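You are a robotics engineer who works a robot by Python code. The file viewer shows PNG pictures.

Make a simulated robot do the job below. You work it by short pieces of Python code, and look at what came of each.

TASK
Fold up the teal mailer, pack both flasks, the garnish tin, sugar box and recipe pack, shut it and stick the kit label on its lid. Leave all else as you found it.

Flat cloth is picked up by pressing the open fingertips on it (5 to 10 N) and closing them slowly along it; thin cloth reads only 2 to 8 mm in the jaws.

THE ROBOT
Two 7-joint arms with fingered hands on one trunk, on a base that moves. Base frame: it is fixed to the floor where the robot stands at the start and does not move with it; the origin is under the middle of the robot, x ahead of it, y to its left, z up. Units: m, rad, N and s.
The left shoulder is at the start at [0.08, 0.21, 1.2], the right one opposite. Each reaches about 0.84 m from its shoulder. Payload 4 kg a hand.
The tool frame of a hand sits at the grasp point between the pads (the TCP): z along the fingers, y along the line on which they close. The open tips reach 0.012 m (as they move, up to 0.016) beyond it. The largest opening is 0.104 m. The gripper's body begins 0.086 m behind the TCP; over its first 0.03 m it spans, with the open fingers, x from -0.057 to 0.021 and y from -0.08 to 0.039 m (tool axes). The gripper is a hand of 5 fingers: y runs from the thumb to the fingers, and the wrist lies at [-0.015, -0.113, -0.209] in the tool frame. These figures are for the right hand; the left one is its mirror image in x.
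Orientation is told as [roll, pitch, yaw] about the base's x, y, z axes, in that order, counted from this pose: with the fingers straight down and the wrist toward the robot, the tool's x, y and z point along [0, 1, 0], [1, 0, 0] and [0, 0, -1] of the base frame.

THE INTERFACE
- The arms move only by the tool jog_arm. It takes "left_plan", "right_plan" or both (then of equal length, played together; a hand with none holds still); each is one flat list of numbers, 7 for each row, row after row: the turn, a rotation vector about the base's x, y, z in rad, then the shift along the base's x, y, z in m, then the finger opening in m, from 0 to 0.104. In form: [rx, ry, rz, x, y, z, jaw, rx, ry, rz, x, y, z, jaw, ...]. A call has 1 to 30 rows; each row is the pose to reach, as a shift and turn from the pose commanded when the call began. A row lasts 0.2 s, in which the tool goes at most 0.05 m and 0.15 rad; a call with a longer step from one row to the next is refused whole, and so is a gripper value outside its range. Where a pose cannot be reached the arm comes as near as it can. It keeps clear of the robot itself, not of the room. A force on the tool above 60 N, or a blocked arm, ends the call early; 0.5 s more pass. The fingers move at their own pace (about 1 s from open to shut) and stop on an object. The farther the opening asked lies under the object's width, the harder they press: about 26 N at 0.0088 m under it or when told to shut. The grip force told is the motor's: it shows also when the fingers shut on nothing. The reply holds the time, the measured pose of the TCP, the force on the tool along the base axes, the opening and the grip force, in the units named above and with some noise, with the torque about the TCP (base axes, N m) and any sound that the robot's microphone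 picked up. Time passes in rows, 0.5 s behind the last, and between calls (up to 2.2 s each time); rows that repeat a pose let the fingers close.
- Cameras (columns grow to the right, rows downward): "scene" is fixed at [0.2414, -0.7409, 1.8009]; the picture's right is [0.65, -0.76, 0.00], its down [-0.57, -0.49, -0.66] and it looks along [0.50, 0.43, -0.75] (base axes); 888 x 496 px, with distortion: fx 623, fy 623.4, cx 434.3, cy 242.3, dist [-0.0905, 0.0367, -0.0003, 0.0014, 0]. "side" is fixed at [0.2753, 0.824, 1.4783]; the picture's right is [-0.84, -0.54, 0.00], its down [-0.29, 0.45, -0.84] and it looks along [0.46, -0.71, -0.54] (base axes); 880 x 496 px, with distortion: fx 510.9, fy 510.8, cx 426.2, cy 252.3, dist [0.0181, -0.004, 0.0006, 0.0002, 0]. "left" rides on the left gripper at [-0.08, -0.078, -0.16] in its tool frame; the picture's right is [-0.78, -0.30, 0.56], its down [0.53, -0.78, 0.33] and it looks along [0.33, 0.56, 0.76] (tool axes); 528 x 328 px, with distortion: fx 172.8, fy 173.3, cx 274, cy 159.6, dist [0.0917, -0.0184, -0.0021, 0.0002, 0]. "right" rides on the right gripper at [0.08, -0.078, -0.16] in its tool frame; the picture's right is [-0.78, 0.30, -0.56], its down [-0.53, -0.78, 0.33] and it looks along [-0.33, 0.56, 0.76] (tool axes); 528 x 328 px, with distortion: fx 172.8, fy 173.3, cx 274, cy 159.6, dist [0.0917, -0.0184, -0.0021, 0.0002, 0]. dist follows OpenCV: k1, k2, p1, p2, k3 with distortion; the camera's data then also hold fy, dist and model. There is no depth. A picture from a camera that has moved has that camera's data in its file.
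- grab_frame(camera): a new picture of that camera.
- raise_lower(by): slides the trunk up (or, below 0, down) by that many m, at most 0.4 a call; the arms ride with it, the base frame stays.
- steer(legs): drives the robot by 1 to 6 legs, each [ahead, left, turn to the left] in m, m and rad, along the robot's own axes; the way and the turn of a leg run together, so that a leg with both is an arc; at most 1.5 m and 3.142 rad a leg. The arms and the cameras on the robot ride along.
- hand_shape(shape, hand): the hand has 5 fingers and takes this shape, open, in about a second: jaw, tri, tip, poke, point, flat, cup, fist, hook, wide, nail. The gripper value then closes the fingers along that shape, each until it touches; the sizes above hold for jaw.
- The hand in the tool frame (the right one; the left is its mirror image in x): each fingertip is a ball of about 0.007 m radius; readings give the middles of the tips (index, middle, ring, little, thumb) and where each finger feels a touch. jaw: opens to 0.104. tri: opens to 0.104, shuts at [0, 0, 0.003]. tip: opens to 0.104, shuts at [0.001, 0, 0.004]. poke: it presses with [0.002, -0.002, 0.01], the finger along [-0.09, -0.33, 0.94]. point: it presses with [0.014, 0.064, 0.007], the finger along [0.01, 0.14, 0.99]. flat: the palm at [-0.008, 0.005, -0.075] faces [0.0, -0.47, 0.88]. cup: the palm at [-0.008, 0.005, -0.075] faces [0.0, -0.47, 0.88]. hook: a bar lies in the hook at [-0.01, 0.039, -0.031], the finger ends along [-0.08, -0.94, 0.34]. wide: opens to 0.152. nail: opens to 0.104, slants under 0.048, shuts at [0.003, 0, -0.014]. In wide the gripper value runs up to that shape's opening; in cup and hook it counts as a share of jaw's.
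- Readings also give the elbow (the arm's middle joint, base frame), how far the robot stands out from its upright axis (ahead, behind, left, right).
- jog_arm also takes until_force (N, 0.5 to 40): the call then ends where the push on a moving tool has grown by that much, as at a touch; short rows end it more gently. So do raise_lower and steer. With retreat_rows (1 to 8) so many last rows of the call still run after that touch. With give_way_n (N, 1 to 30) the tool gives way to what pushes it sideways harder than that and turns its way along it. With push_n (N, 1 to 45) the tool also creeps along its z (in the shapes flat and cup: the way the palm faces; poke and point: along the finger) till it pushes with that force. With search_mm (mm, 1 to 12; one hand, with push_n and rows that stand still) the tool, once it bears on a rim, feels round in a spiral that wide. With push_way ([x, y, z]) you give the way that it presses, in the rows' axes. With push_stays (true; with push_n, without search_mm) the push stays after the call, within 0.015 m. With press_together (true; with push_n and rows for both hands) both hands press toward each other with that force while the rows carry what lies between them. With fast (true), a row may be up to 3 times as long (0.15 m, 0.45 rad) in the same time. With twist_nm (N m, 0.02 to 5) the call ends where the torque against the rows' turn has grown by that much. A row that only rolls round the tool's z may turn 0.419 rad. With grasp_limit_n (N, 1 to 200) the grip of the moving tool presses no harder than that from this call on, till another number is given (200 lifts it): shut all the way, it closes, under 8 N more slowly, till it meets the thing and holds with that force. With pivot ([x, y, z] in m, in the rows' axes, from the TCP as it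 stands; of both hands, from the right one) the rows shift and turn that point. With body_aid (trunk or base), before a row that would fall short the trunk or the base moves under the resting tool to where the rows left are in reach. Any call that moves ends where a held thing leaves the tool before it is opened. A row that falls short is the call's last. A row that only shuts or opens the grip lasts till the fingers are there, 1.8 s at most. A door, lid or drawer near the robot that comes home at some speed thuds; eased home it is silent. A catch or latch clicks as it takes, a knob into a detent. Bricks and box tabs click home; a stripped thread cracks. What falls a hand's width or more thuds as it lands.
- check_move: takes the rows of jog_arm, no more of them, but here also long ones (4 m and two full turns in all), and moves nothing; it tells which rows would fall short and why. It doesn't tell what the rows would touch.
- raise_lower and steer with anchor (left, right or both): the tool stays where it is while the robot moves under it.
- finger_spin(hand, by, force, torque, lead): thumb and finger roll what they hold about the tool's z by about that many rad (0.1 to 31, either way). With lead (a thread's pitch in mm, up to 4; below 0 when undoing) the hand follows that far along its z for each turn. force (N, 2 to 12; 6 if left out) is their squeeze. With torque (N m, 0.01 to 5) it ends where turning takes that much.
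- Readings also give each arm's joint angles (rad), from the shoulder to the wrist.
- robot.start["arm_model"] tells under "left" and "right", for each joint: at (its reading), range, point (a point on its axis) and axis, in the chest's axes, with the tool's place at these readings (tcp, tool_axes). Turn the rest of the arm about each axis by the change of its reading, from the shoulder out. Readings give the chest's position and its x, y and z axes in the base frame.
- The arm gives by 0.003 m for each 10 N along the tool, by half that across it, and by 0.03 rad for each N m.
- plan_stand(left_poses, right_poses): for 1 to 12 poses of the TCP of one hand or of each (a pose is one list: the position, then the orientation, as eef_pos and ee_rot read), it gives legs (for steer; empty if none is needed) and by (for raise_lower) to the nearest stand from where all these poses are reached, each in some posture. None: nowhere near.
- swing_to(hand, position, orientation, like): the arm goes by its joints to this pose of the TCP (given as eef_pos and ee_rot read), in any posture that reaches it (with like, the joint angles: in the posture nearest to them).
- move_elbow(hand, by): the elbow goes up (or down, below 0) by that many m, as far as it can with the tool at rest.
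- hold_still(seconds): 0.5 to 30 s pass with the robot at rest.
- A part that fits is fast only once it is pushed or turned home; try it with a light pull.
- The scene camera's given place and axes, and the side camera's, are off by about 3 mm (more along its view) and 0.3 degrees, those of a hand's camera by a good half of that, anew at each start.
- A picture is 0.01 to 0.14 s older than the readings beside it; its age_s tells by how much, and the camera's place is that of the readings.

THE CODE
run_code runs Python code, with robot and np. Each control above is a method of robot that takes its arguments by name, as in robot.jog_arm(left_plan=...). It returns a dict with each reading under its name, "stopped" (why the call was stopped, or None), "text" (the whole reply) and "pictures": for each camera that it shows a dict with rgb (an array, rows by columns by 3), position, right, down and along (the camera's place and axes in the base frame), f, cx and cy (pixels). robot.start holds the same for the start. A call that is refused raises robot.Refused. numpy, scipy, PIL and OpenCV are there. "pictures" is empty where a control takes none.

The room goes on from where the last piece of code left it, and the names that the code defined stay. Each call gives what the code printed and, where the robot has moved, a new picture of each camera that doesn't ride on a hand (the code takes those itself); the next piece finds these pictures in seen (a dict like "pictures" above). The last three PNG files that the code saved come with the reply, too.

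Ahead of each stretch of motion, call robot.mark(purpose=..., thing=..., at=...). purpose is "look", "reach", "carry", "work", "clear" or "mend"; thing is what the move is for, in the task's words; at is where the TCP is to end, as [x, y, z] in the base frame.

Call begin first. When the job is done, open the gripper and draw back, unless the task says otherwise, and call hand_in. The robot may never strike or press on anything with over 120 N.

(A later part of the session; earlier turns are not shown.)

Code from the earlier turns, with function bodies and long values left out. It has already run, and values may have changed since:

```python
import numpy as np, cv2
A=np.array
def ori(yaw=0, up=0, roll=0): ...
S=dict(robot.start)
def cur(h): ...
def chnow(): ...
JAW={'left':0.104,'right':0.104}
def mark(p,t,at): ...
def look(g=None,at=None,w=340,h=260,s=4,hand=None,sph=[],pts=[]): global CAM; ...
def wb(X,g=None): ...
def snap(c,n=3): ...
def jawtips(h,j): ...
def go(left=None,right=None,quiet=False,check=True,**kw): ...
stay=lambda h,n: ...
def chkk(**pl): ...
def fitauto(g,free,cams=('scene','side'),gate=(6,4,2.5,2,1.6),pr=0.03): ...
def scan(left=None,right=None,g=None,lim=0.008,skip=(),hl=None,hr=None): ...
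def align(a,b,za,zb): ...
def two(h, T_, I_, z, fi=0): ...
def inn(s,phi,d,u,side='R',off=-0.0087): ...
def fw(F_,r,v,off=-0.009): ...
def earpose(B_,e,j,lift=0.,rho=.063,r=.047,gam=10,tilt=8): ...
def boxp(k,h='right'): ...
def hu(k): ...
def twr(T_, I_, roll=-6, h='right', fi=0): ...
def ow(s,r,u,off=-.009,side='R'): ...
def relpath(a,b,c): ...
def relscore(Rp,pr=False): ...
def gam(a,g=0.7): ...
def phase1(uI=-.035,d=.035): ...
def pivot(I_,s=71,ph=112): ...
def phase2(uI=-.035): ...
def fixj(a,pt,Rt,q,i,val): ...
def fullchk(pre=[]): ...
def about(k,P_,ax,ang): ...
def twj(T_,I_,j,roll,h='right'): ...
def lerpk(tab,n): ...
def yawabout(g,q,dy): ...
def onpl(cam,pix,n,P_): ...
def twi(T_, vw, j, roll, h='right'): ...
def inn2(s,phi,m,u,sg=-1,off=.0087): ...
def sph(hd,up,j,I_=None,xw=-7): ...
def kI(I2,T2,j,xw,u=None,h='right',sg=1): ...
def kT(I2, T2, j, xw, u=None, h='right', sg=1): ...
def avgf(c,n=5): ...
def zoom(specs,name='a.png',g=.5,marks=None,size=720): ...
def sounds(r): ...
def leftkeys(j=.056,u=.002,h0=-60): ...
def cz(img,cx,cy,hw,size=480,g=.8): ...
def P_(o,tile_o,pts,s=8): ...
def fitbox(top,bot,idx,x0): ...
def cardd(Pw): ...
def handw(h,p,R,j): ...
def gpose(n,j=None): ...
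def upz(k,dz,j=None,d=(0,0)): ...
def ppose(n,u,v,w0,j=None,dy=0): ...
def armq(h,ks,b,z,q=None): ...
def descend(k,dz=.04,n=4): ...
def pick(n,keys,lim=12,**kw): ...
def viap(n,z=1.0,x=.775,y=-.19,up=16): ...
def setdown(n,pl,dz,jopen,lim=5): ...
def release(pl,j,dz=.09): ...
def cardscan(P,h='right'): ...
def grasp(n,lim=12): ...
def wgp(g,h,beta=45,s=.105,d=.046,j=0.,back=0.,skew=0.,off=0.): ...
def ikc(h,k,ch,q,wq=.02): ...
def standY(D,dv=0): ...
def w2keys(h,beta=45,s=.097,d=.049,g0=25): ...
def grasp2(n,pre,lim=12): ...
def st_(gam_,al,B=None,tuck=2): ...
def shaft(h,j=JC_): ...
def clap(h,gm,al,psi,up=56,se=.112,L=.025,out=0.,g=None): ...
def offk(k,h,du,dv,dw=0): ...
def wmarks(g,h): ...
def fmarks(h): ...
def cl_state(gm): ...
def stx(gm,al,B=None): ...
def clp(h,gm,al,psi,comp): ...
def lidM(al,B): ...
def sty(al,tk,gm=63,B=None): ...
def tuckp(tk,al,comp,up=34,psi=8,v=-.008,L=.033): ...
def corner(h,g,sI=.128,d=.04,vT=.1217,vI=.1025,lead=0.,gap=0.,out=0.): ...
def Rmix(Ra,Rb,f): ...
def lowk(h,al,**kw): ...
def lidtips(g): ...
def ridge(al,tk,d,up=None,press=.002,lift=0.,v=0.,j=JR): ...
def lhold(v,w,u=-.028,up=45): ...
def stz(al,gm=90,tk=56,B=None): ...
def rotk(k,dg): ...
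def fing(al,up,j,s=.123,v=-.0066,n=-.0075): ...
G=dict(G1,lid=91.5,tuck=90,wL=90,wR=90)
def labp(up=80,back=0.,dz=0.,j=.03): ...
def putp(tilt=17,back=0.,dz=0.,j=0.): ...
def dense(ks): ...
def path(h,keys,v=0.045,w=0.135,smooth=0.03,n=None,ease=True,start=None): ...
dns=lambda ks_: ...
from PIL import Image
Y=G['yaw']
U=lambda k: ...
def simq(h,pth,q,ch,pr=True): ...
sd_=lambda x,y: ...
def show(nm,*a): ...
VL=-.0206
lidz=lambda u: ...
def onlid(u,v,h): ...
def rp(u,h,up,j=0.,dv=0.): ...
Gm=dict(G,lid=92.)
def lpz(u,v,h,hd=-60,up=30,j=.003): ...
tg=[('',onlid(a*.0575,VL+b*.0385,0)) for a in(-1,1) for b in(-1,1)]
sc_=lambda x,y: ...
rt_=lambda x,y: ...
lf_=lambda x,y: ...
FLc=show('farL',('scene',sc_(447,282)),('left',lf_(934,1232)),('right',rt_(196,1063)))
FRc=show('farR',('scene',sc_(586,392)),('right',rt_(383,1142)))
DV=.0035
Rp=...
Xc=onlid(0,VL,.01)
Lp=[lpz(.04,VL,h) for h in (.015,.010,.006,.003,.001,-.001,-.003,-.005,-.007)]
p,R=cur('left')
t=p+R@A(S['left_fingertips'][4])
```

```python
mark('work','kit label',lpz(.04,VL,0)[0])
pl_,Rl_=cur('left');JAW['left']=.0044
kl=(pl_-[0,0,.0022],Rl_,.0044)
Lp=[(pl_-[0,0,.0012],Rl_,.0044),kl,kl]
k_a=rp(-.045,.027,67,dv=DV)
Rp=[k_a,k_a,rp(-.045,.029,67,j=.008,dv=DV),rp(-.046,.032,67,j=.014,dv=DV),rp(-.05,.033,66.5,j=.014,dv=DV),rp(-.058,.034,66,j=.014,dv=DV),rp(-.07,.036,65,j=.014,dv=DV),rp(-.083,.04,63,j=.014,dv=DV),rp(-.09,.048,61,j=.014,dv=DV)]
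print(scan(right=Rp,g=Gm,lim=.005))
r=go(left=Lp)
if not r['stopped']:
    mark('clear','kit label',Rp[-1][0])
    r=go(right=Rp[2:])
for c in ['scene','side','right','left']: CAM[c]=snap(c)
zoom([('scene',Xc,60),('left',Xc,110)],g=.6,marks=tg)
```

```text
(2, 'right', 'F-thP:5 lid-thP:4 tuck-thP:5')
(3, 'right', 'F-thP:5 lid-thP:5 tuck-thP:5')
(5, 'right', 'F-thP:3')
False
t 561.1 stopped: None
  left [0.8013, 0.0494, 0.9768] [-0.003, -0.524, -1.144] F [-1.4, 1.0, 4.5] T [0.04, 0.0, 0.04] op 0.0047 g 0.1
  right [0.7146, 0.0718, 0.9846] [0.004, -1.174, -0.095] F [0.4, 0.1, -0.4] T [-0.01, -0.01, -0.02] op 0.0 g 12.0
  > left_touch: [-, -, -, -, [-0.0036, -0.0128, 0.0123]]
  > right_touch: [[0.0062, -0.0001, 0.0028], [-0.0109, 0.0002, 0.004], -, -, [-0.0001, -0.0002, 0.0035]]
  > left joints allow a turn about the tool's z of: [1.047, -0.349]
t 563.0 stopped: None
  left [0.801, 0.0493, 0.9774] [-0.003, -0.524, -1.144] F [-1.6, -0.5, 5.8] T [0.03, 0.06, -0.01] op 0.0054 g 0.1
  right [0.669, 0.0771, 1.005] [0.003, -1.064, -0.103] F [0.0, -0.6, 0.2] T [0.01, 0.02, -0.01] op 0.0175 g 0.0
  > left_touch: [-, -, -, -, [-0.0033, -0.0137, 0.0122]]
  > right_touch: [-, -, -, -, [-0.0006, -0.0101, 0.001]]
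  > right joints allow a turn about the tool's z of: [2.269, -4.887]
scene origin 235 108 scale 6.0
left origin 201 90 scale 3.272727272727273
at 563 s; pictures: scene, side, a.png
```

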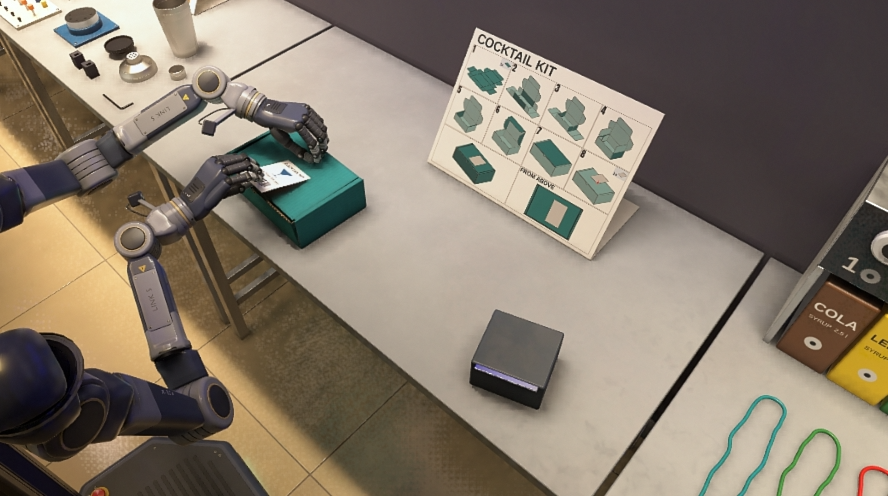

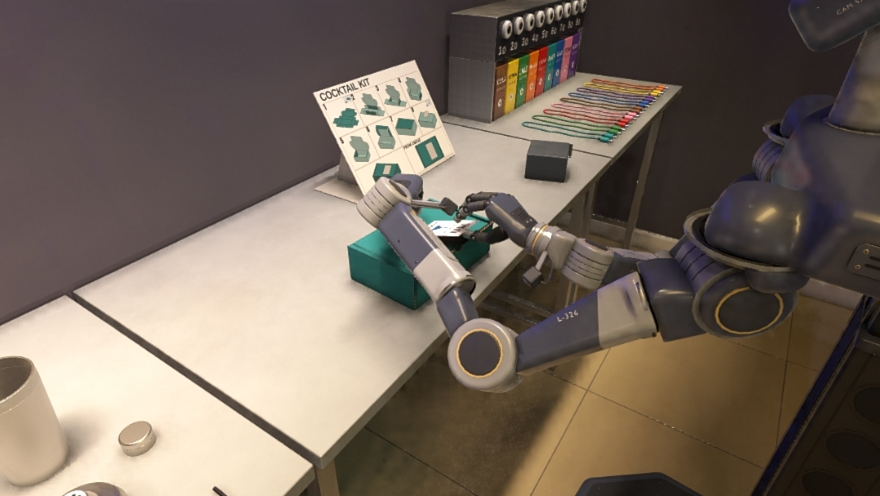

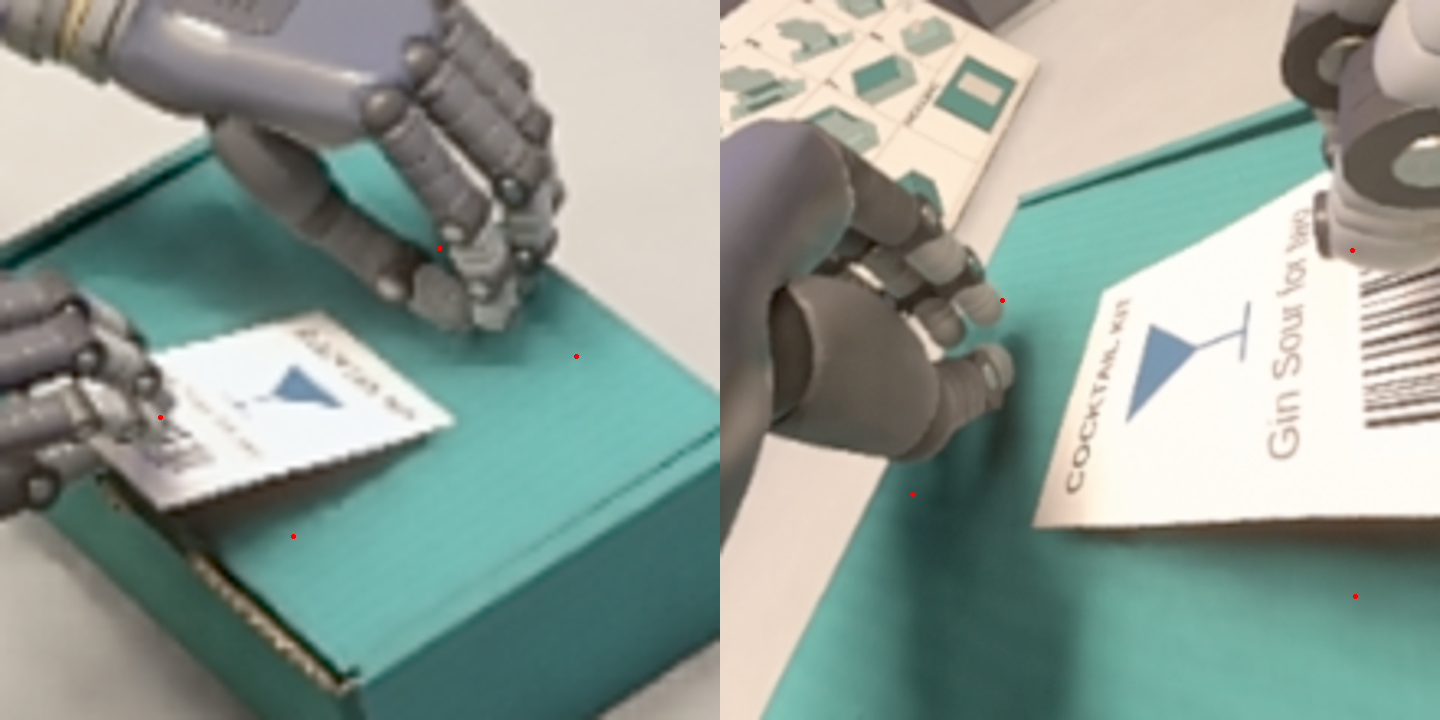

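```python
print(r['text'])
p,R=cur('right')
zoom([('scene',p,45),('side',p,36),('right',p,60),('left',p,150)],g=.55,marks=[('tcp',p)]+[('',p+R@A(t)) for t in S['right_fingertips']])
Image.fromarray(np.hstack([gam(avgf('left'),.6),gam(avgf('right'),.6)])).resize((2112,656),Image.BICUBIC).save('b.png')
```

```text
time_s: 563.0
left_eef_pos: [0.801, 0.0493, 0.9774]
left_ee_rot: [-0.003, -0.524, -1.144]
left_contact_force: [-1.6, -0.5, 5.8]
left_wrist_torque: [0.03, 0.06, -0.01]
left_opening: 0.0054
left_grasp_force: 0.1
left_shape: jaw
left_fingertips: [[-0.0053, 0.0098, 0.004], [0.0108, 0.0099, 0.0037], [0.0268, 0.0102, 0.0001], [0.0416, 0.0107, -0.0123], [-0.0001, -0.0111, 0.0028]]
left_touch: [-, -, -, -, [-0.0033, -0.0137, 0.0122]]
left_joint angles: [0.557, 1.141, -0.888, 1.089, -1.466, 1.044, 2.267]
left_elbow: [0.4712, 0.3542, 0.9937]
right_eef_pos: [0.669, 0.0771, 1.005]
right_ee_rot: [0.003, -1.064, -0.103]
right_contact_force: [0.0, -0.6, 0.2]
right_wrist_torque: [0.01, 0.02, -0.01]
right_opening: 0.0175
right_grasp_force: 0.0
right_shape: jaw
right_fingertips: [[0.0061, 0.014, 0.0043], [-0.0105, 0.0122, 0.0032], [-0.028, 0.0145, 0.0002], [-0.0438, 0.016, -0.0113], [0.0, -0.0167, 0.0031]]
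right_touch: [-, -, -, -, [-0.0006, -0.0101, 0.001]]
right_joint angles: [-0.412, 0.545, -0.761, 1.614, -1.169, -1.22, 1.175]
right_elbow: [0.3292, -0.16, 0.8703]
right joints allow a turn about the tool's z of: [2.269, -4.887]
trunk travel left (down, up): [-0.507, 0.333]
robot x, y, heading: [0.1328, 0.0303, -0.119]
stands out: [0.715, 0.27, 0.438, 0.294]
chest position: [0.134, 0.03, 1.1324]
chest axes: [[0.993, -0.1183, -0.0019], [0.1183, 0.993, -0.001], [0.002, 0.0007, 1.0]]
scene origin 204 129 scale 8.0
side origin 427 187 scale 10.0
right origin 210 132 scale 6.0
left origin 296 4 scale 2.4
at 563 s; pictures: a.png
```

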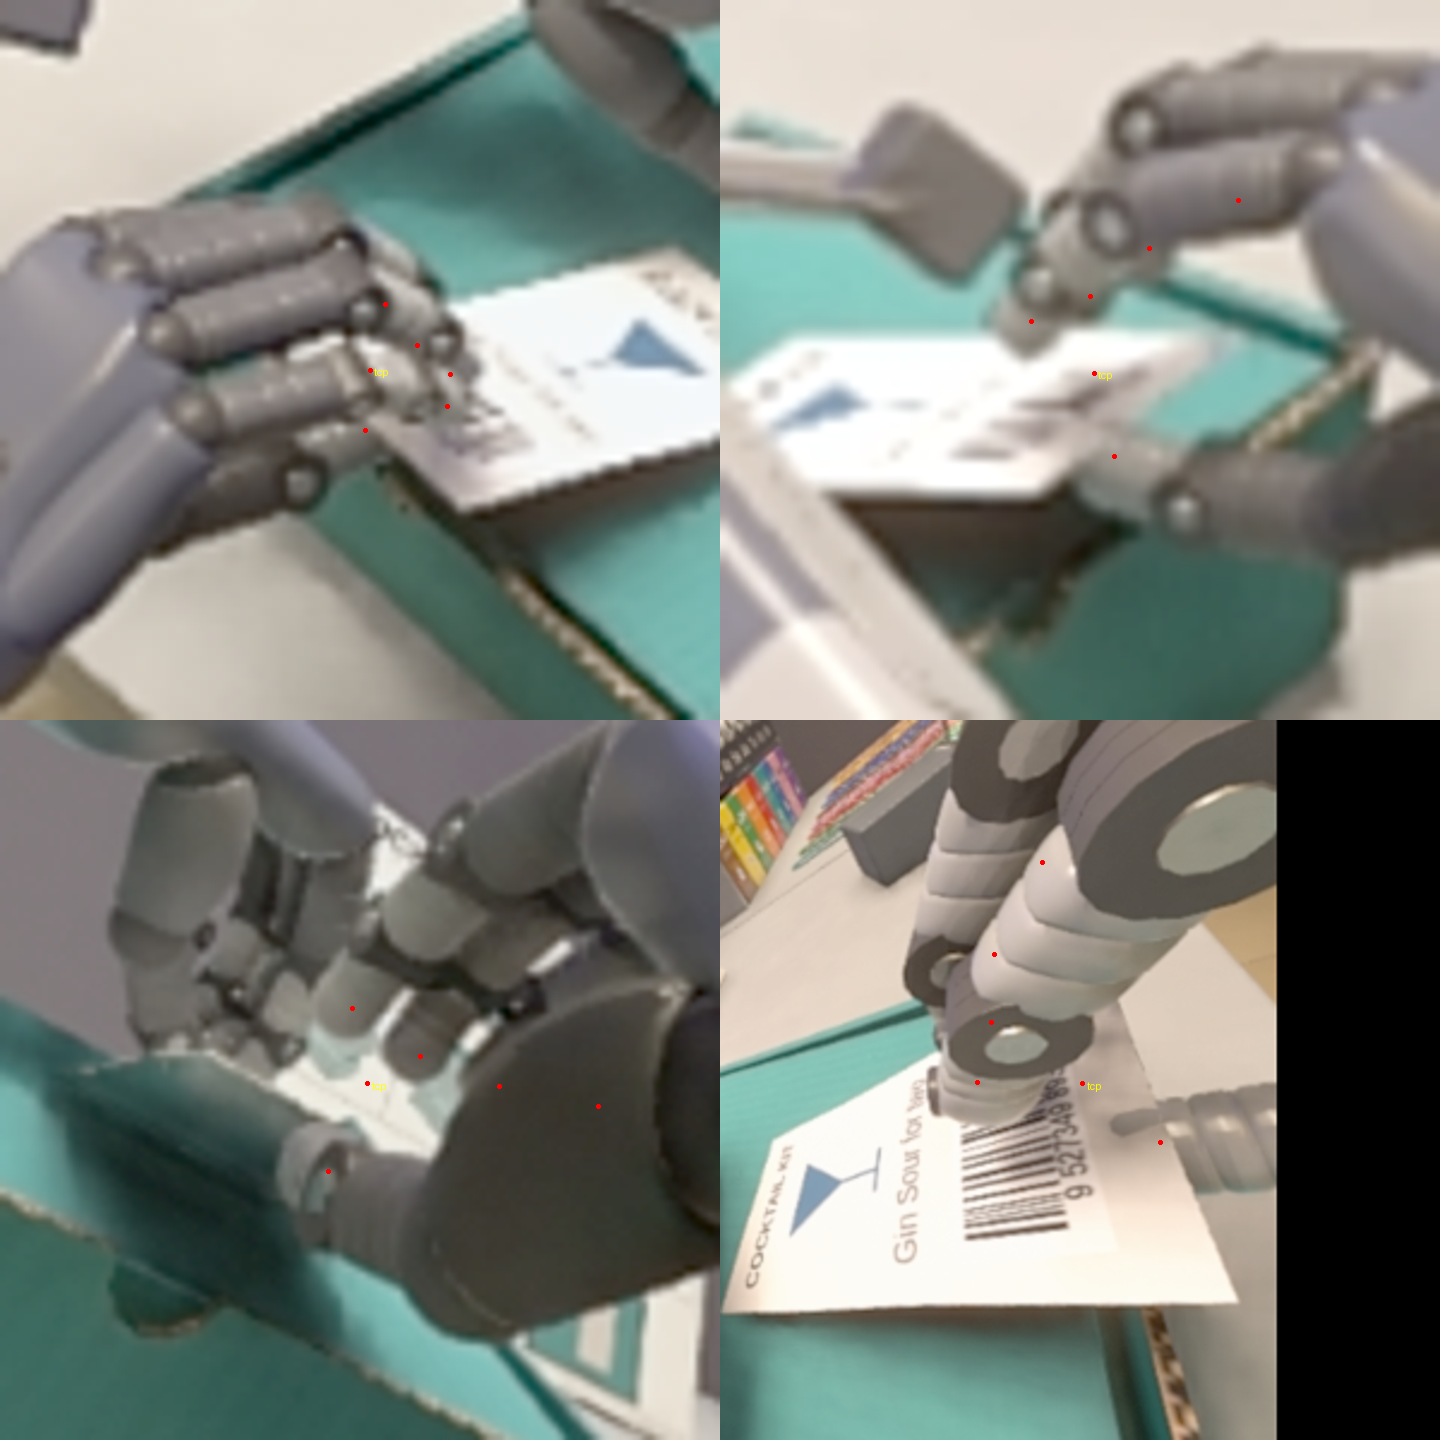

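```python
sc_=lambda x,y:(204+x/8-.5,129+y/8-.5)
sd_=lambda x,y:(427+(x-720)/10-.5,187+y/10-.5)
rt_=lambda x,y:(210+x/6-.5,132+(y-720)/6-.5)
lf_=lambda x,y:(296+(x-720)/2.4-.5,4+(y-720)/2.4-.5)
p,R=cur('right')
c1=show('nearL',('left',lf_(1238,1302)),('side',sd_(1040,497)),('right',rt_(208,1050)))
c2=show('nearR',('scene',sc_(465,511)),('side',sd_(1232,338)))
c3=show('farL',('left',lf_(722,1312)),('scene',sc_(680,250)))
c4=show('farR',('left',lf_(773,1137)),('side',sd_(790,337)),('scene',(235+456/6-.5,108+423/6-.5)))
for c_ in (c1,c2,c3,c4): print(wb(c_), c_[2]-lidz(wb(c_)[0]))
print(np.linalg.norm(c1-c3),np.linalg.norm(c2-c4),np.linalg.norm(c1-c2))
g_=fitauto(dict(G),['x','y','yaw'],['scene','side'])
```

```text
nearL (array([0.664 , 0.1084, 0.9962]), [6.62, 0.77, 0.85]) tool [ 0.0306 -0.0117 -0.0028]
nearR (array([0.6607, 0.0341, 0.994 ]), [0.71, 0.68]) tool [-0.0437 -0.0115  0.0018]
farL (array([0.7722, 0.0985, 0.9592]), [0.83, 0.33]) tool [0.0316 0.0087 0.1101]
farR (array([0.7665, 0.0241, 0.9596]), [1.93, 1.12, 0.41]) tool [-0.043   0.01    0.1115]
[-0.0992  0.0187  0.1149] 0.040934966187990085
[-0.0953 -0.0556  0.1127] 0.03855575394103972
[0.0095 0.0192 0.0779] 0.00010055067578318422
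[ 0.011  -0.0554  0.0783] 0.0004051671944693691
0.11482018311240083 0.11172568535378485 0.07442456327584172
{'x': 0.7603, 'y': 0.0801, 'yaw': -5.4} inliers {'scene': (272, 390), 'side': (185, 404)}
at 563 s; pictures: none, as the robot has not moved
```

```python
p,R=cur('right');print(wb(p),p[2]-lidz(wb(p)[0]))
JAW['right']=.014
kE=rp(-.0490,.032,61,j=.014,dv=DV-.0025)
mark('mend','kit label',kE[0])
pl_,Rl_=cur('left')
Lp=path('left',[(pl_+[0,0,.010],Rl_,.0044),lpz(.026,VL,.024,j=.0044)],n=5)
Rp=stay('right',2)+path('right',[kE],n=9)
print(scan(left=Lp,right=Rp,g=Gm,lim=.005))
r=go(left=Lp,right=Rp)
for c in ['scene','side','right','left']: CAM[c]=snap(c)
zoom([('scene',Xc,60),('left',Xc,110)],g=.6,marks=tg)
```

```text
[-0.0912 -0.012   0.1237] 0.04942076179588595
(0, 'left', 'lid-thT:5')
False
t 565.7 stopped: None
  left [0.7877, 0.0505, 0.9968] [-0.001, -0.521, -1.144] F [0.8, -0.1, 0.0] T [0.0, 0.02, 0.01] op 0.0039 g 0.0
  right [0.7118, 0.0731, 0.9883] [0.005, -1.068, -0.103] F [-0.7, 0.1, 0.7] T [0.0, 0.0, -0.02] op 0.0147 g 0.0
  > right_touch: [-, -, -, -, [-0.0008, -0.0105, 0.0024]]
  > left joints allow a turn about the tool's z of: [1.222, -0.349]
  > right joints allow a turn about the tool's z of: [2.269, -4.887]
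scene origin 235 108 scale 6.0
left origin 202 102 scale 3.272727272727273
at 566 s; pictures: scene, side, a.png
```

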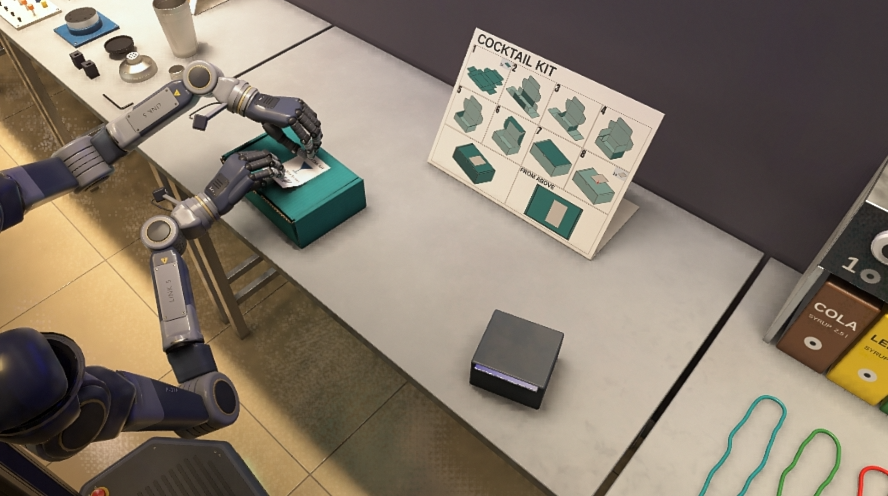

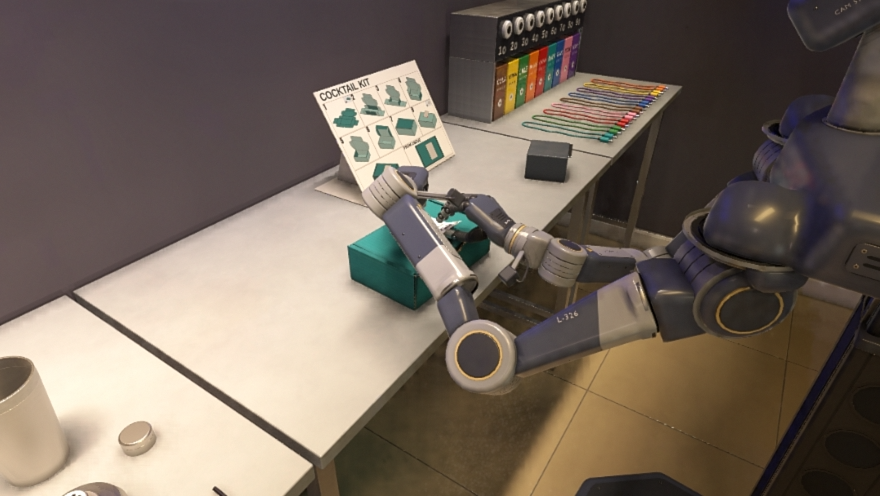

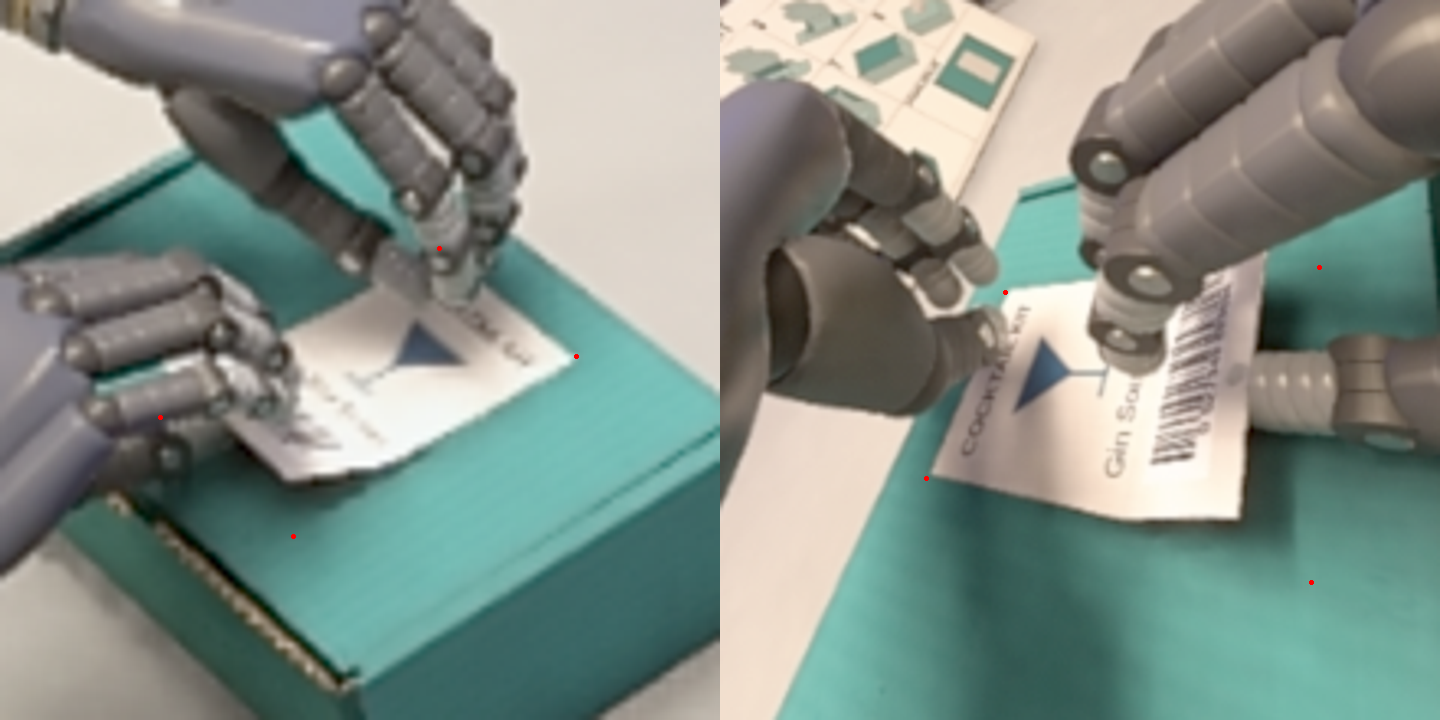

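```python
def lpc(u,v,h,hd=-70,up=28,j=.0044):
    R=ori(Y+hd,up);return (onlid(u,v,h)-R@A([-.0033,-.0135,.0122]),R,j)
for u_ in (.01,.005,0.,-.005):
    print(u_);scan(left=[lpc(u_,VL,.012),lpc(u_,VL,0)],g=Gm,lim=.03,skip=('lid','B','F','tuck'))
mark('work','kit label',lpc(.004,VL,0)[0])
Lp=path('left',[lpc(.004,VL,.012)],n=3)
print(chkk(left=Lp+[lpc(.004,VL,0)]))
```

```text
0.01
(0, 'left', 'other-thP:26')
(1, 'left', 'other-thP:25')
0.005
(0, 'left', 'other-thP:22')
(1, 'left', 'other-thP:21')
0.0
(0, 'left', 'other-thP:17')
(1, 'left', 'other-thP:17')
-0.005
(0, 'left', 'other-thP:13')
(1, 'left', 'other-thP:13')
every row is in reach
at 566 s; pictures: scene, side
```

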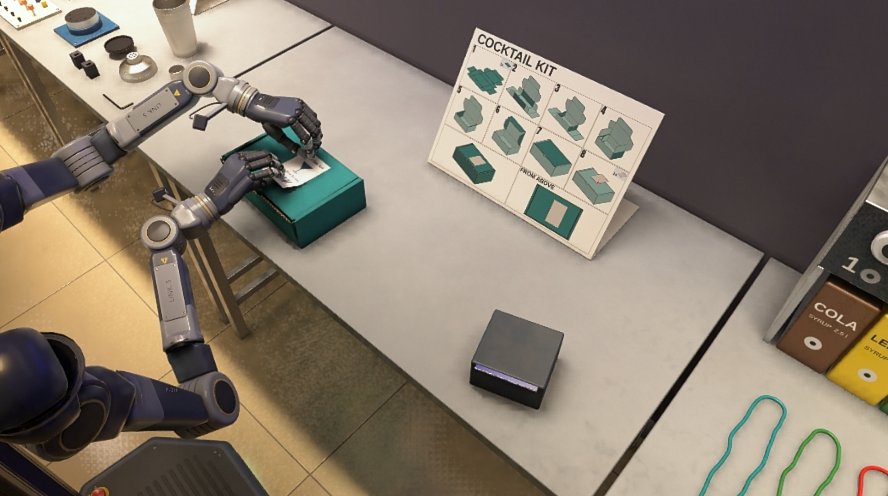

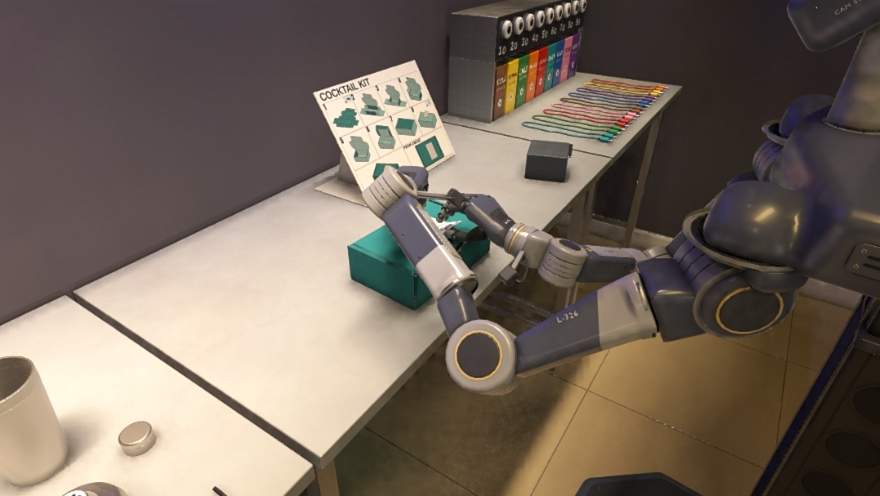

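```python
mark('work','kit label',lpc(.002,VL,0)[0])
Lp=path('left',[lpc(.002,VL,.012)],n=3)+[lpc(.002,VL,h) for h in (.008,.004,.001,-.0015,-.003,-.004,-.004,-.004,-.004)]
r=go(left=Lp)
for c in ['scene','side','right','left']: CAM[c]=snap(c)
p,R=cur('right')
zoom([('scene',Xc,50),('left',Xc,130),('right',p,60),('side',p,36)],g=.6,marks=tg)
```

```text
t 568.6 stopped: None
  left [0.7646, 0.0561, 0.9755] [0.003, -0.492, -1.317] F [1.3, 1.0, 7.4] T [0.03, 0.06, -0.03] op 0.0039 g 0.0
  right [0.7117, 0.0728, 0.9883] [0.005, -1.068, -0.103] F [1.0, -1.6, -0.6] T [-0.01, -0.01, 0.0] op 0.0158 g 0.1
  > left_mean force: [-0.35, 1.43, 6.05]
  > left_touch: [-, -, -, -, [-0.0032, -0.0107, 0.0124]]
  > right_mean force: [0.72, -0.93, -0.24]
  > right_touch: [-, -, -, -, [-0.0002, -0.0088, 0.004]]
  > left joints allow a turn about the tool's z of: [1.047, -0.524]
scene origin 245 118 scale 7.2
left origin 154 68 scale 2.769230769230769
right origin 210 131 scale 6.0
side origin 409 188 scale 10.0
at 569 s; pictures: scene, side, a.png
```

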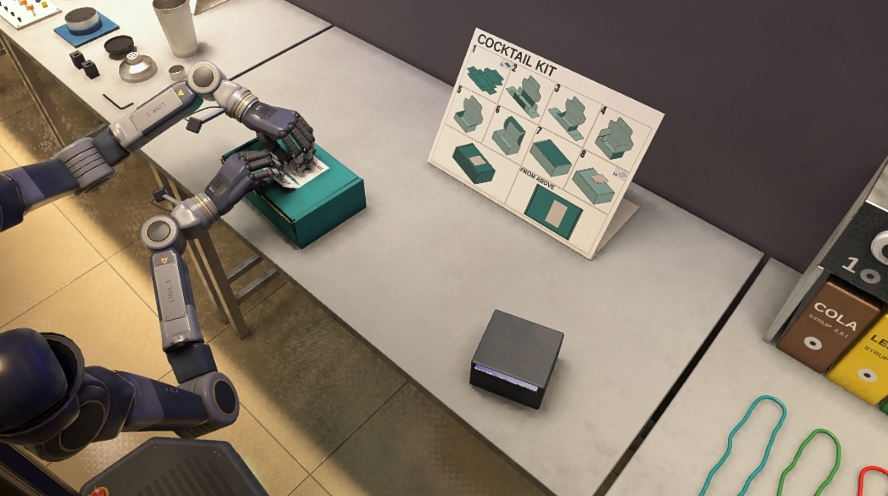

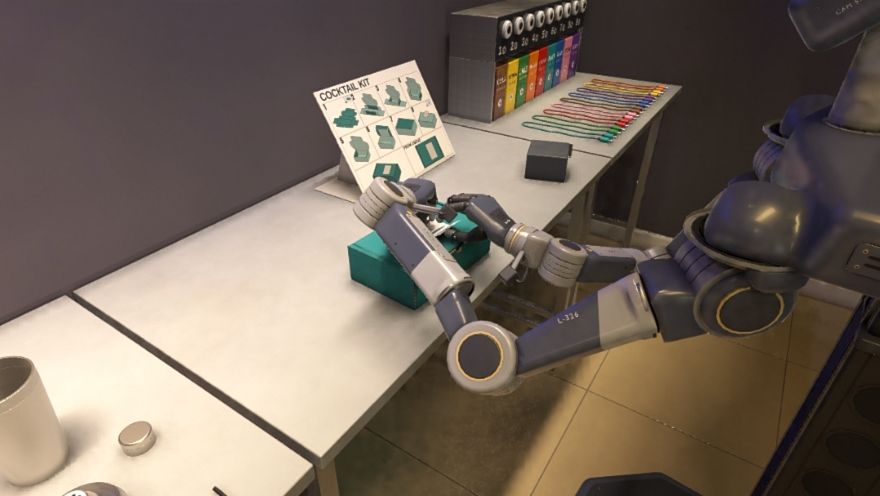

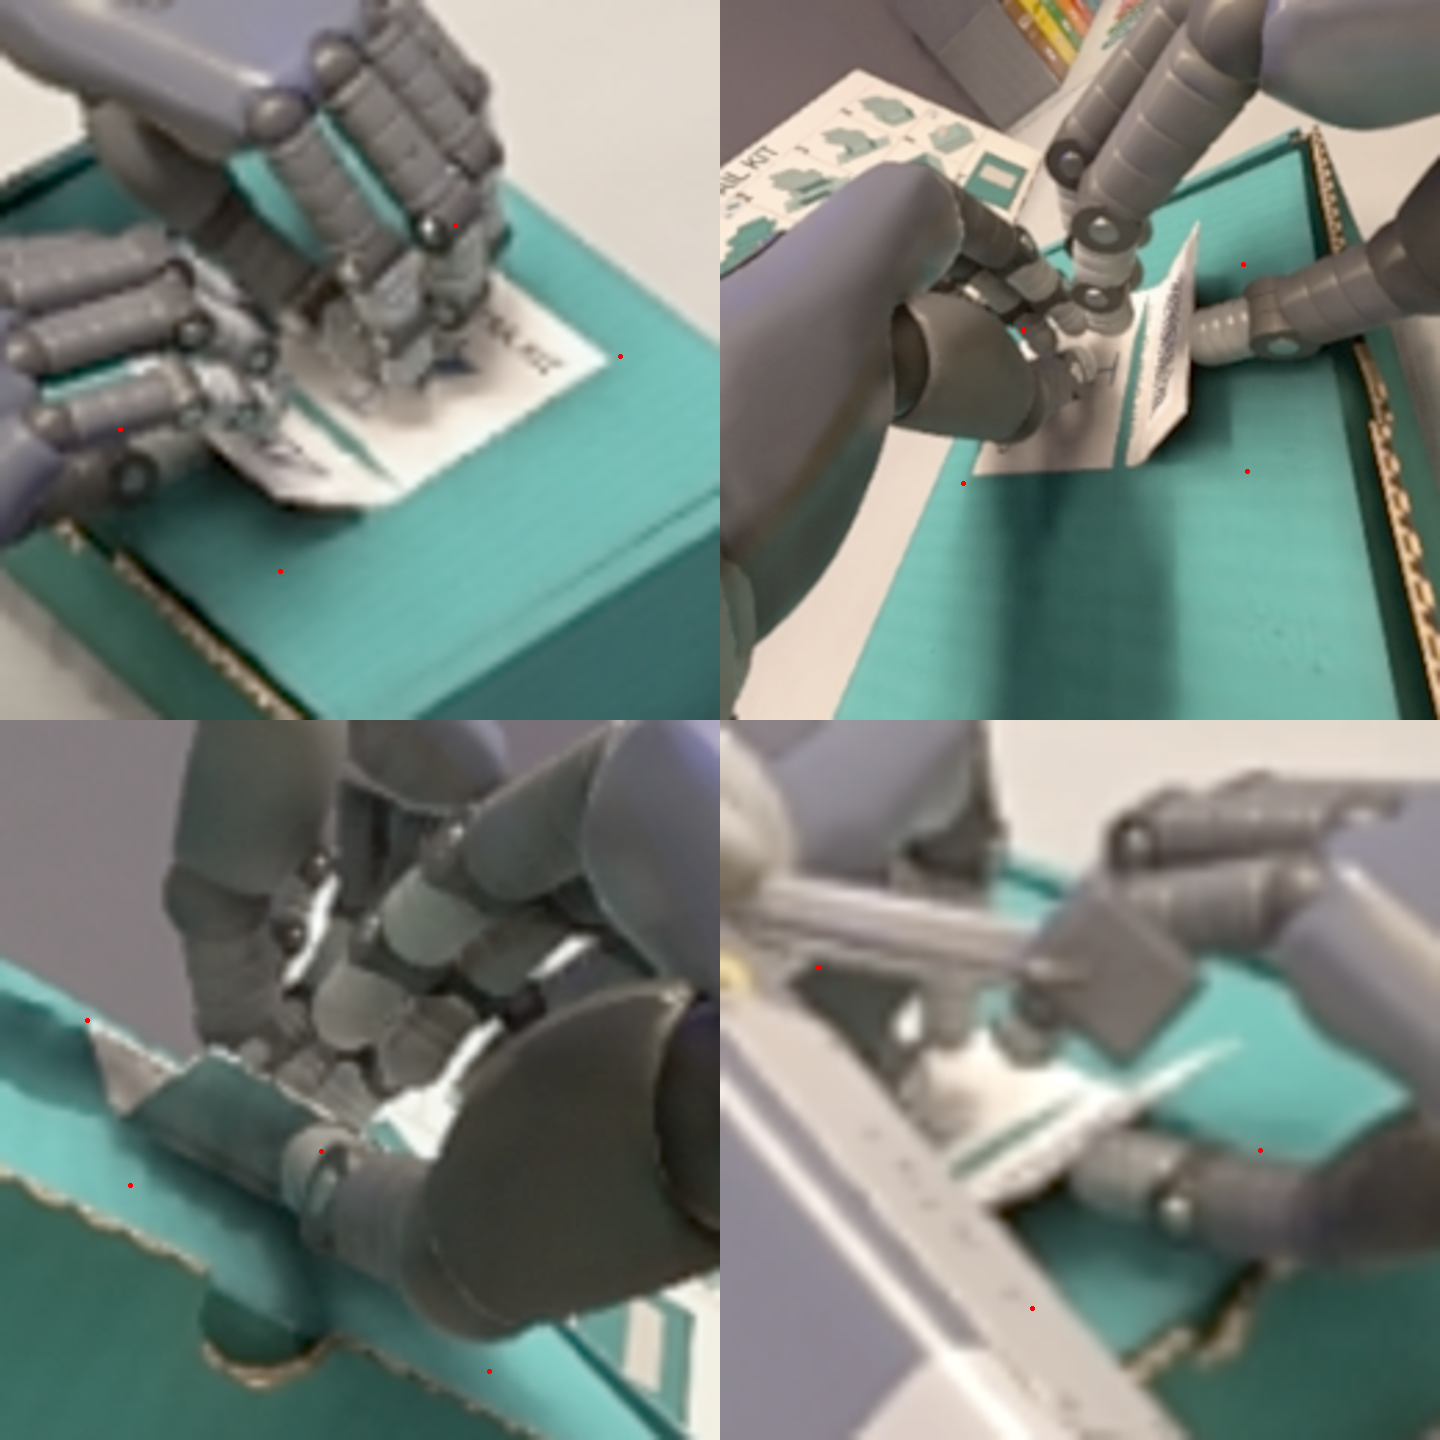

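```python
mark('clear','kit label',rp(-.061,.032,61)[0])
Lp=[lpc(.002,VL,h) for h in (-.005,-.0058)]
Rp=[kE,kE]+[rp(-.049-.002*i,.032,61,j=.014,dv=DV-.0025) for i in range(1,7)]
Rp+= [Rp[-1]]*2
r=go(left=Lp,right=Rp)
for c in ['scene','side','right','left']: CAM[c]=snap(c)
p,R=cur('right')
zoom([('scene',Xc,50),('left',Xc,130),('right',p,60),('side',p,36)],g=.6,marks=tg)
```

```text
t 571.6 stopped: None
  left [0.7645, 0.0551, 0.9752] [-0.004, -0.489, -1.321] F [0.3, 0.9, 13.8] T [0.04, 0.05, -0.02] op 0.0049 g 0.1
  right [0.6989, 0.0733, 0.989] [-0.012, -1.062, -0.08] F [-0.3, 0.4, 0.2] T [-0.01, -0.02, 0.02] op 0.0154 g 0.1
  > left_mean force: [0.1, 0.89, 12.07]
  > left_touch: [-, -, -, -, [-0.0033, -0.0121, 0.0117]]
  > right_mean force: [0.08, 0.04, 0.23]
  > left joints allow a turn about the tool's z of: [1.047, -0.524]
  > right joints allow a turn about the tool's z of: [2.269, -4.887]
scene origin 245 118 scale 7.2
left origin 153 68 scale 2.769230769230769
right origin 210 130 scale 6.0
side origin 415 190 scale 10.0
at 572 s; pictures: scene, side, a.png
```

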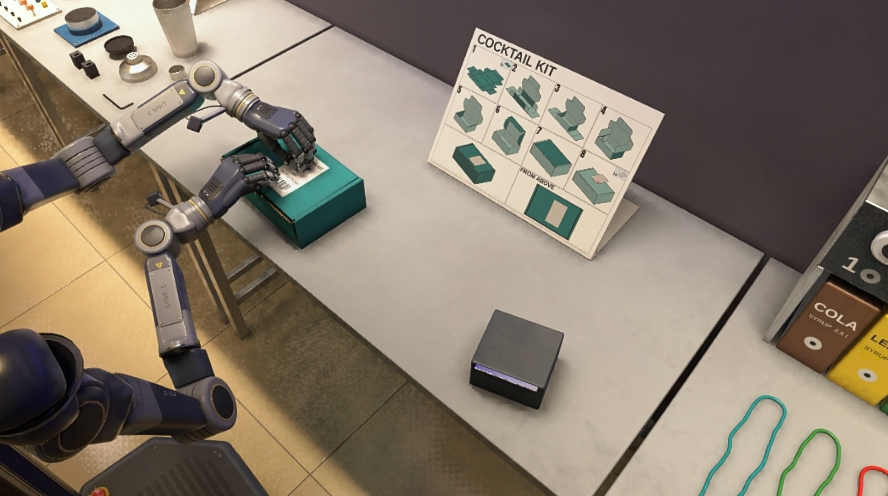

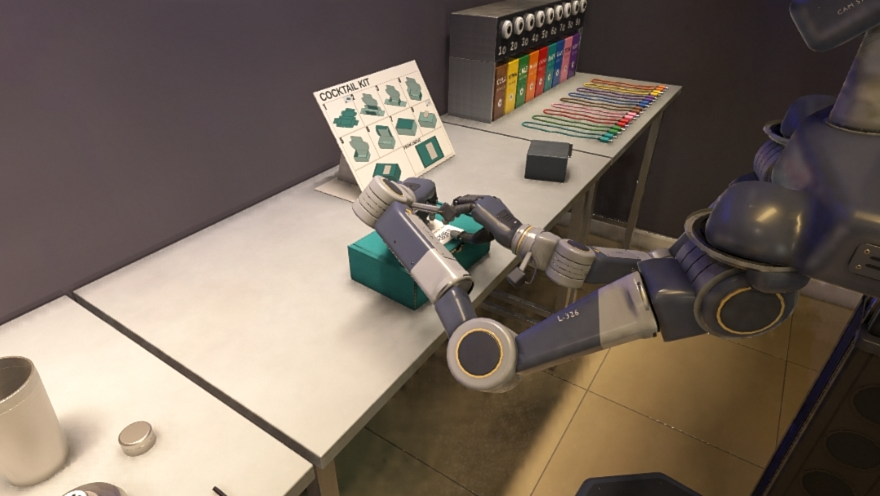

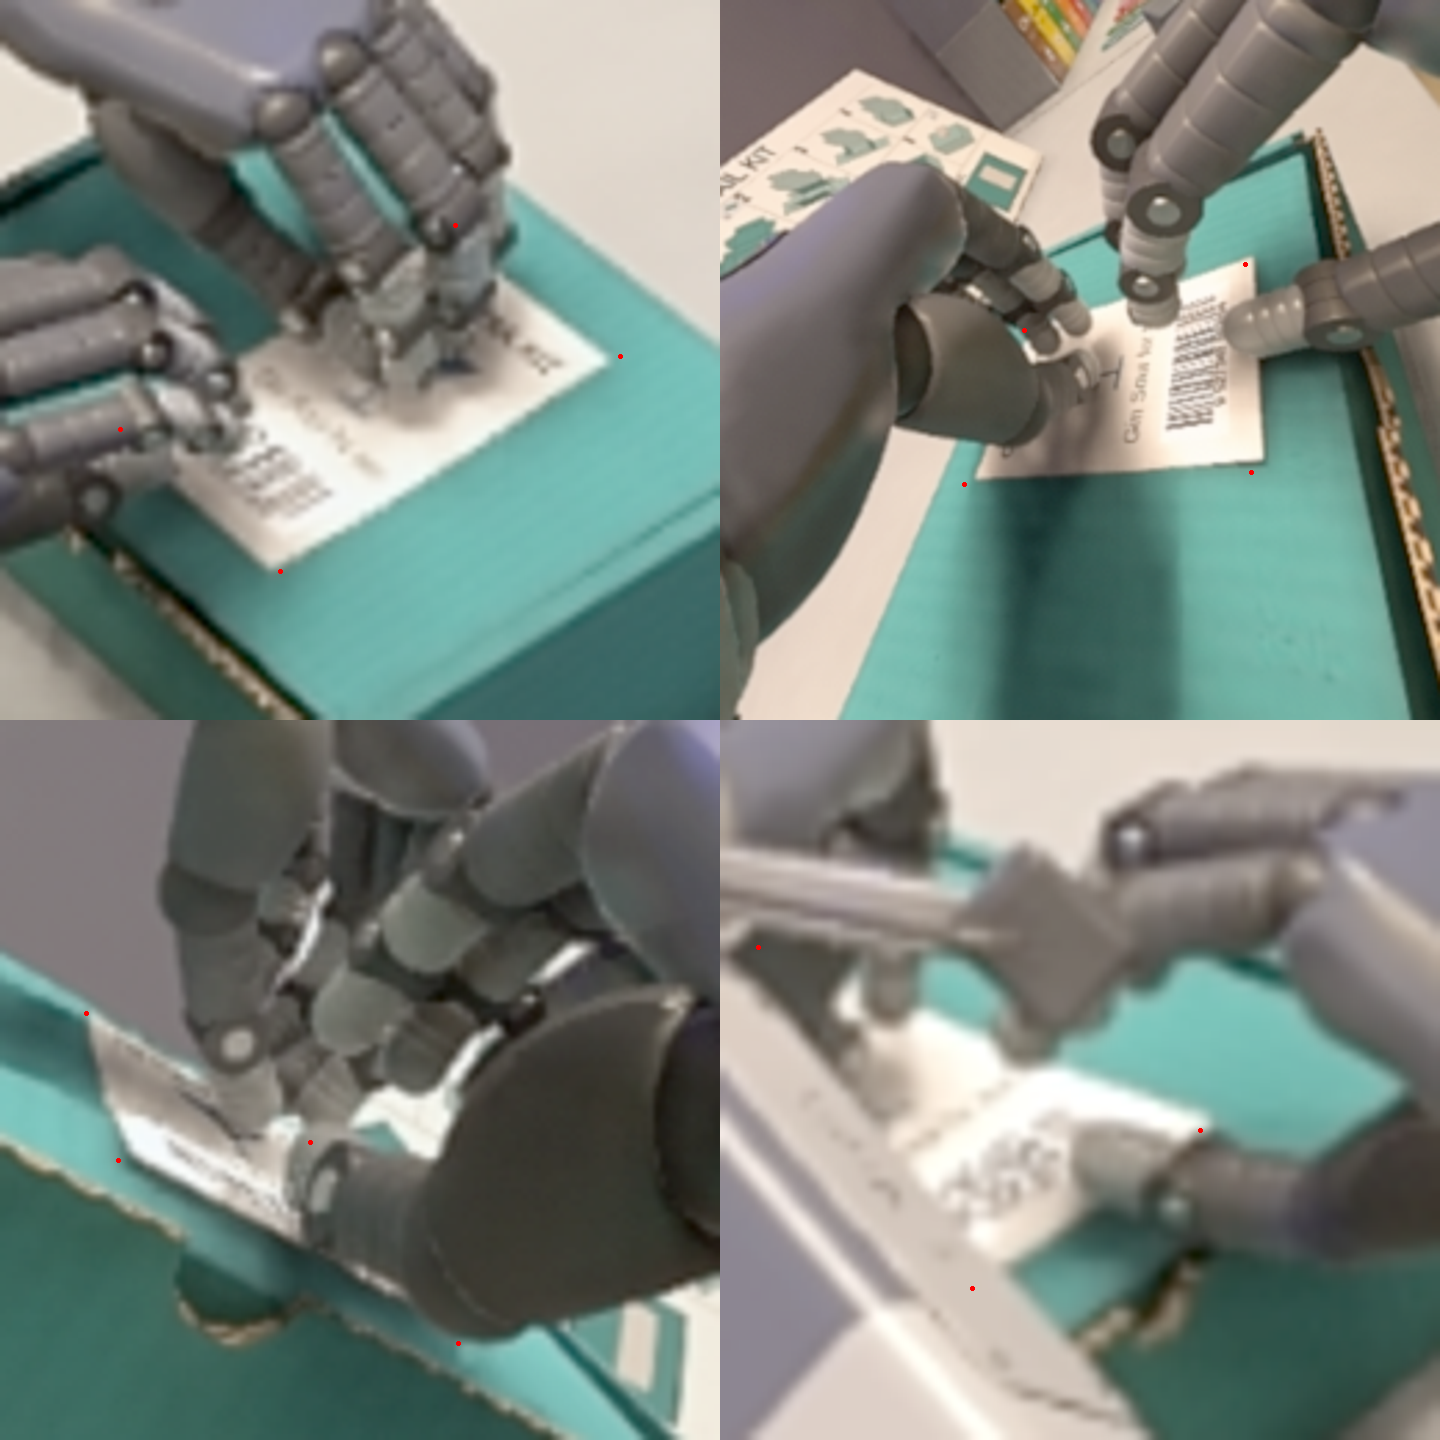

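```python
def rpc(u,v,h,up=42,j=.006,hd=0):
    R=ori(Y+hd,up);t=jawtips('right',j)[4];return (onlid(u,v,h+.0083)-R@t,R,j)
for up in (35,42,50):
  for u_ in (-.043,):
    print(up,u_);scan(right=[rpc(u_,v_,0,up) for v_ in (VL+.027,VL,VL-.027,-.078)],g=Gm,lim=.02,skip=('lid-thT','lid-i','lid-m','lid-r'))
ch=chnow()
simq('right',[rpc(-.043,v_,0) for v_ in (VL+.027,VL,-.078)],A(S['right_joint angles']),ch)
hr=rpc(-.043,-.078,0)
loop=[lpc(.002,VL,0),lpc(.002,VL-.026,0),lpc(.04,VL-.026,0),lpc(.04,VL+.026,0),lpc(.002,VL+.026,0)]
scan(left=loop,right=[hr]*5,g=Gm,lim=.025,skip=('lid','F','tuck','B'))
simq('left',loop,A(S['left_joint angles']),ch)
```

```text
35 -0.043
(0, 'right', 'F-thP:18 tuck-thP:13 other-idxD:3')
(1, 'right', 'F-thP:18 tuck-thP:13 other-idxT:11')
(2, 'right', 'F-thP:18 tuck-thP:13 other-idxT:16')
(3, 'right', 'F-thP:18 tuck-thP:13 wR-ringT:18 bR-ringT:18 iR-ringT:18')
42 -0.043
(0, 'right', 'F-thP:14 tuck-thP:9 other-idxD:6')
(1, 'right', 'F-thP:14 tuck-thP:9 other-idxT:12')
(2, 'right', 'F-thP:14 tuck-thP:9 other-idxT:17')
(3, 'right', 'F-thP:14 tuck-thP:9 bR-ringT:20 iR-ringT:20')
50 -0.043
(0, 'right', 'F-thP:9 tuck-thP:6 other-idxT:8')
(1, 'right', 'F-thP:9 tuck-thP:6 other-idxT:14')
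(2, 'right', 'F-thP:9 tuck-thP:6 other-idxT:19')
(3, 'right', 'F-thP:9 tuck-thP:6')
[0.725 0.09  0.975] [-0.47  0.76 -0.59  1.42 -0.73 -1.27  1.  ] 0.0
[0.722 0.063 0.975] [-0.41  0.7  -0.59  1.5  -0.72 -1.25  0.95] 0.0
[0.717 0.006 0.975] [-0.27  0.59 -0.57  1.67 -0.66 -1.19  0.82] 0.0
(0, 'right', 'eFR-ringT:24 wR-ringT:20 sR-ringT:24 bR-ringT:20 iR-ringT:20')
(1, 'left', 'other-idxD:19')
(1, 'right', 'eFR-ringT:24 wR-ringT:20 sR-ringT:24 bR-ringT:20 iR-ringT:20 other-idxT:19')
(2, 'right', 'eFR-ringT:24 wR-ringT:20 sR-ringT:24 bR-ringT:20 iR-ringT:20')
(3, 'right', 'eFR-ringT:24 wR-ringT:20 sR-ringT:24 bR-ringT:20 iR-ringT:20')
(4, 'right', 'eFR-ringT:24 wR-ringT:20 sR-ringT:24 bR-ringT:20 iR-ringT:20')
[0.766 0.054 0.976] [ 0.57  1.16 -0.89  1.07 -1.37  1.21  2.15] 0.0
[0.763 0.029 0.976] [ 0.52  1.16 -0.9   1.09 -1.4   1.16  2.19] 0.0
[0.801 0.025 0.977] [ 0.42  1.24 -0.86  0.85 -1.35  1.18  2.08] 0.0
[0.806 0.077 0.977] [ 0.49  1.25 -0.84  0.8  -1.32  1.27  2.  ] 0.0
[0.768 0.08  0.976] [ 0.6   1.16 -0.87  1.05 -1.36  1.26  2.11] 0.0
at 572 s; pictures: none, as the robot has not moved
```

```python
mark('work','kit label',rpc(-.042,VL+.026,0,45)[0])
JAW['left']=.0044
Lp=[lpc(.002,VL,h) for h in (0,.005)]+[lpc(.012,VL,.009),lpc(.028,VL,.009),lpc(.038,VL,.006),lpc(.04,VL,.002),lpc(.04,VL,-.001),lpc(.04,VL,-.003),lpc(.04,VL,-.0045)]
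Rp=stay('right',1)+path('right',[rpc(-.046,VL+.022,.014,48),rpc(-.042,VL+.026,.005,45)],n=6)+[rpc(-.042,VL+.026,h,45) for h in (.002,0,-.0012,-.002,-.002,-.002)]
print(scan(left=Lp,right=Rp,g=Gm,lim=.008,skip=('lid-thT',)))
r=go(left=Lp,right=Rp)
for c in ['scene','side','right','left']: CAM[c]=snap(c)
zoom([('scene',Xc,50),('left',Xc,130)],g=.6,marks=tg)
```

```text
(0, 'right', 'F-thP:4')
(1, 'right', 'F-thP:6')
(9, 'right', 'tuck-thP:7')
(10, 'right', 'tuck-thP:7')
(11, 'right', 'tuck-thP:7')
(12, 'right', 'tuck-thP:7')
False
t 574.7 stopped: None
  left [0.8053, 0.0509, 0.974] [0.002, -0.481, -1.313] F [0.9, 2.2, 9.2] T [0.04, 0.03, 0.02] op 0.0044 g 0.0
  right [0.7257, 0.0894, 0.9752] [0.002, -0.789, -0.098] F [-0.6, 0.3, 3.9] T [0.03, -0.01, -0.01] op 0.004 g 0.1
  > left_mean force: [0.32, 1.69, 8.72]
  > left_touch: [-, -, -, -, [-0.003, -0.0109, 0.0115]]
  > right_mean force: [-0.75, 0.38, 3.02]
  > right_touch: [-, -, -, -, [0.0031, -0.0117, 0.012]]
  > left joints allow a turn about the tool's z of: [0.524, -0.524]
  > right joints allow a turn about the tool's z of: [2.094, -4.014]
scene origin 245 118 scale 7.2
left origin 189 60 scale 2.769230769230769
at 575 s; pictures: scene, side, a.png
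```

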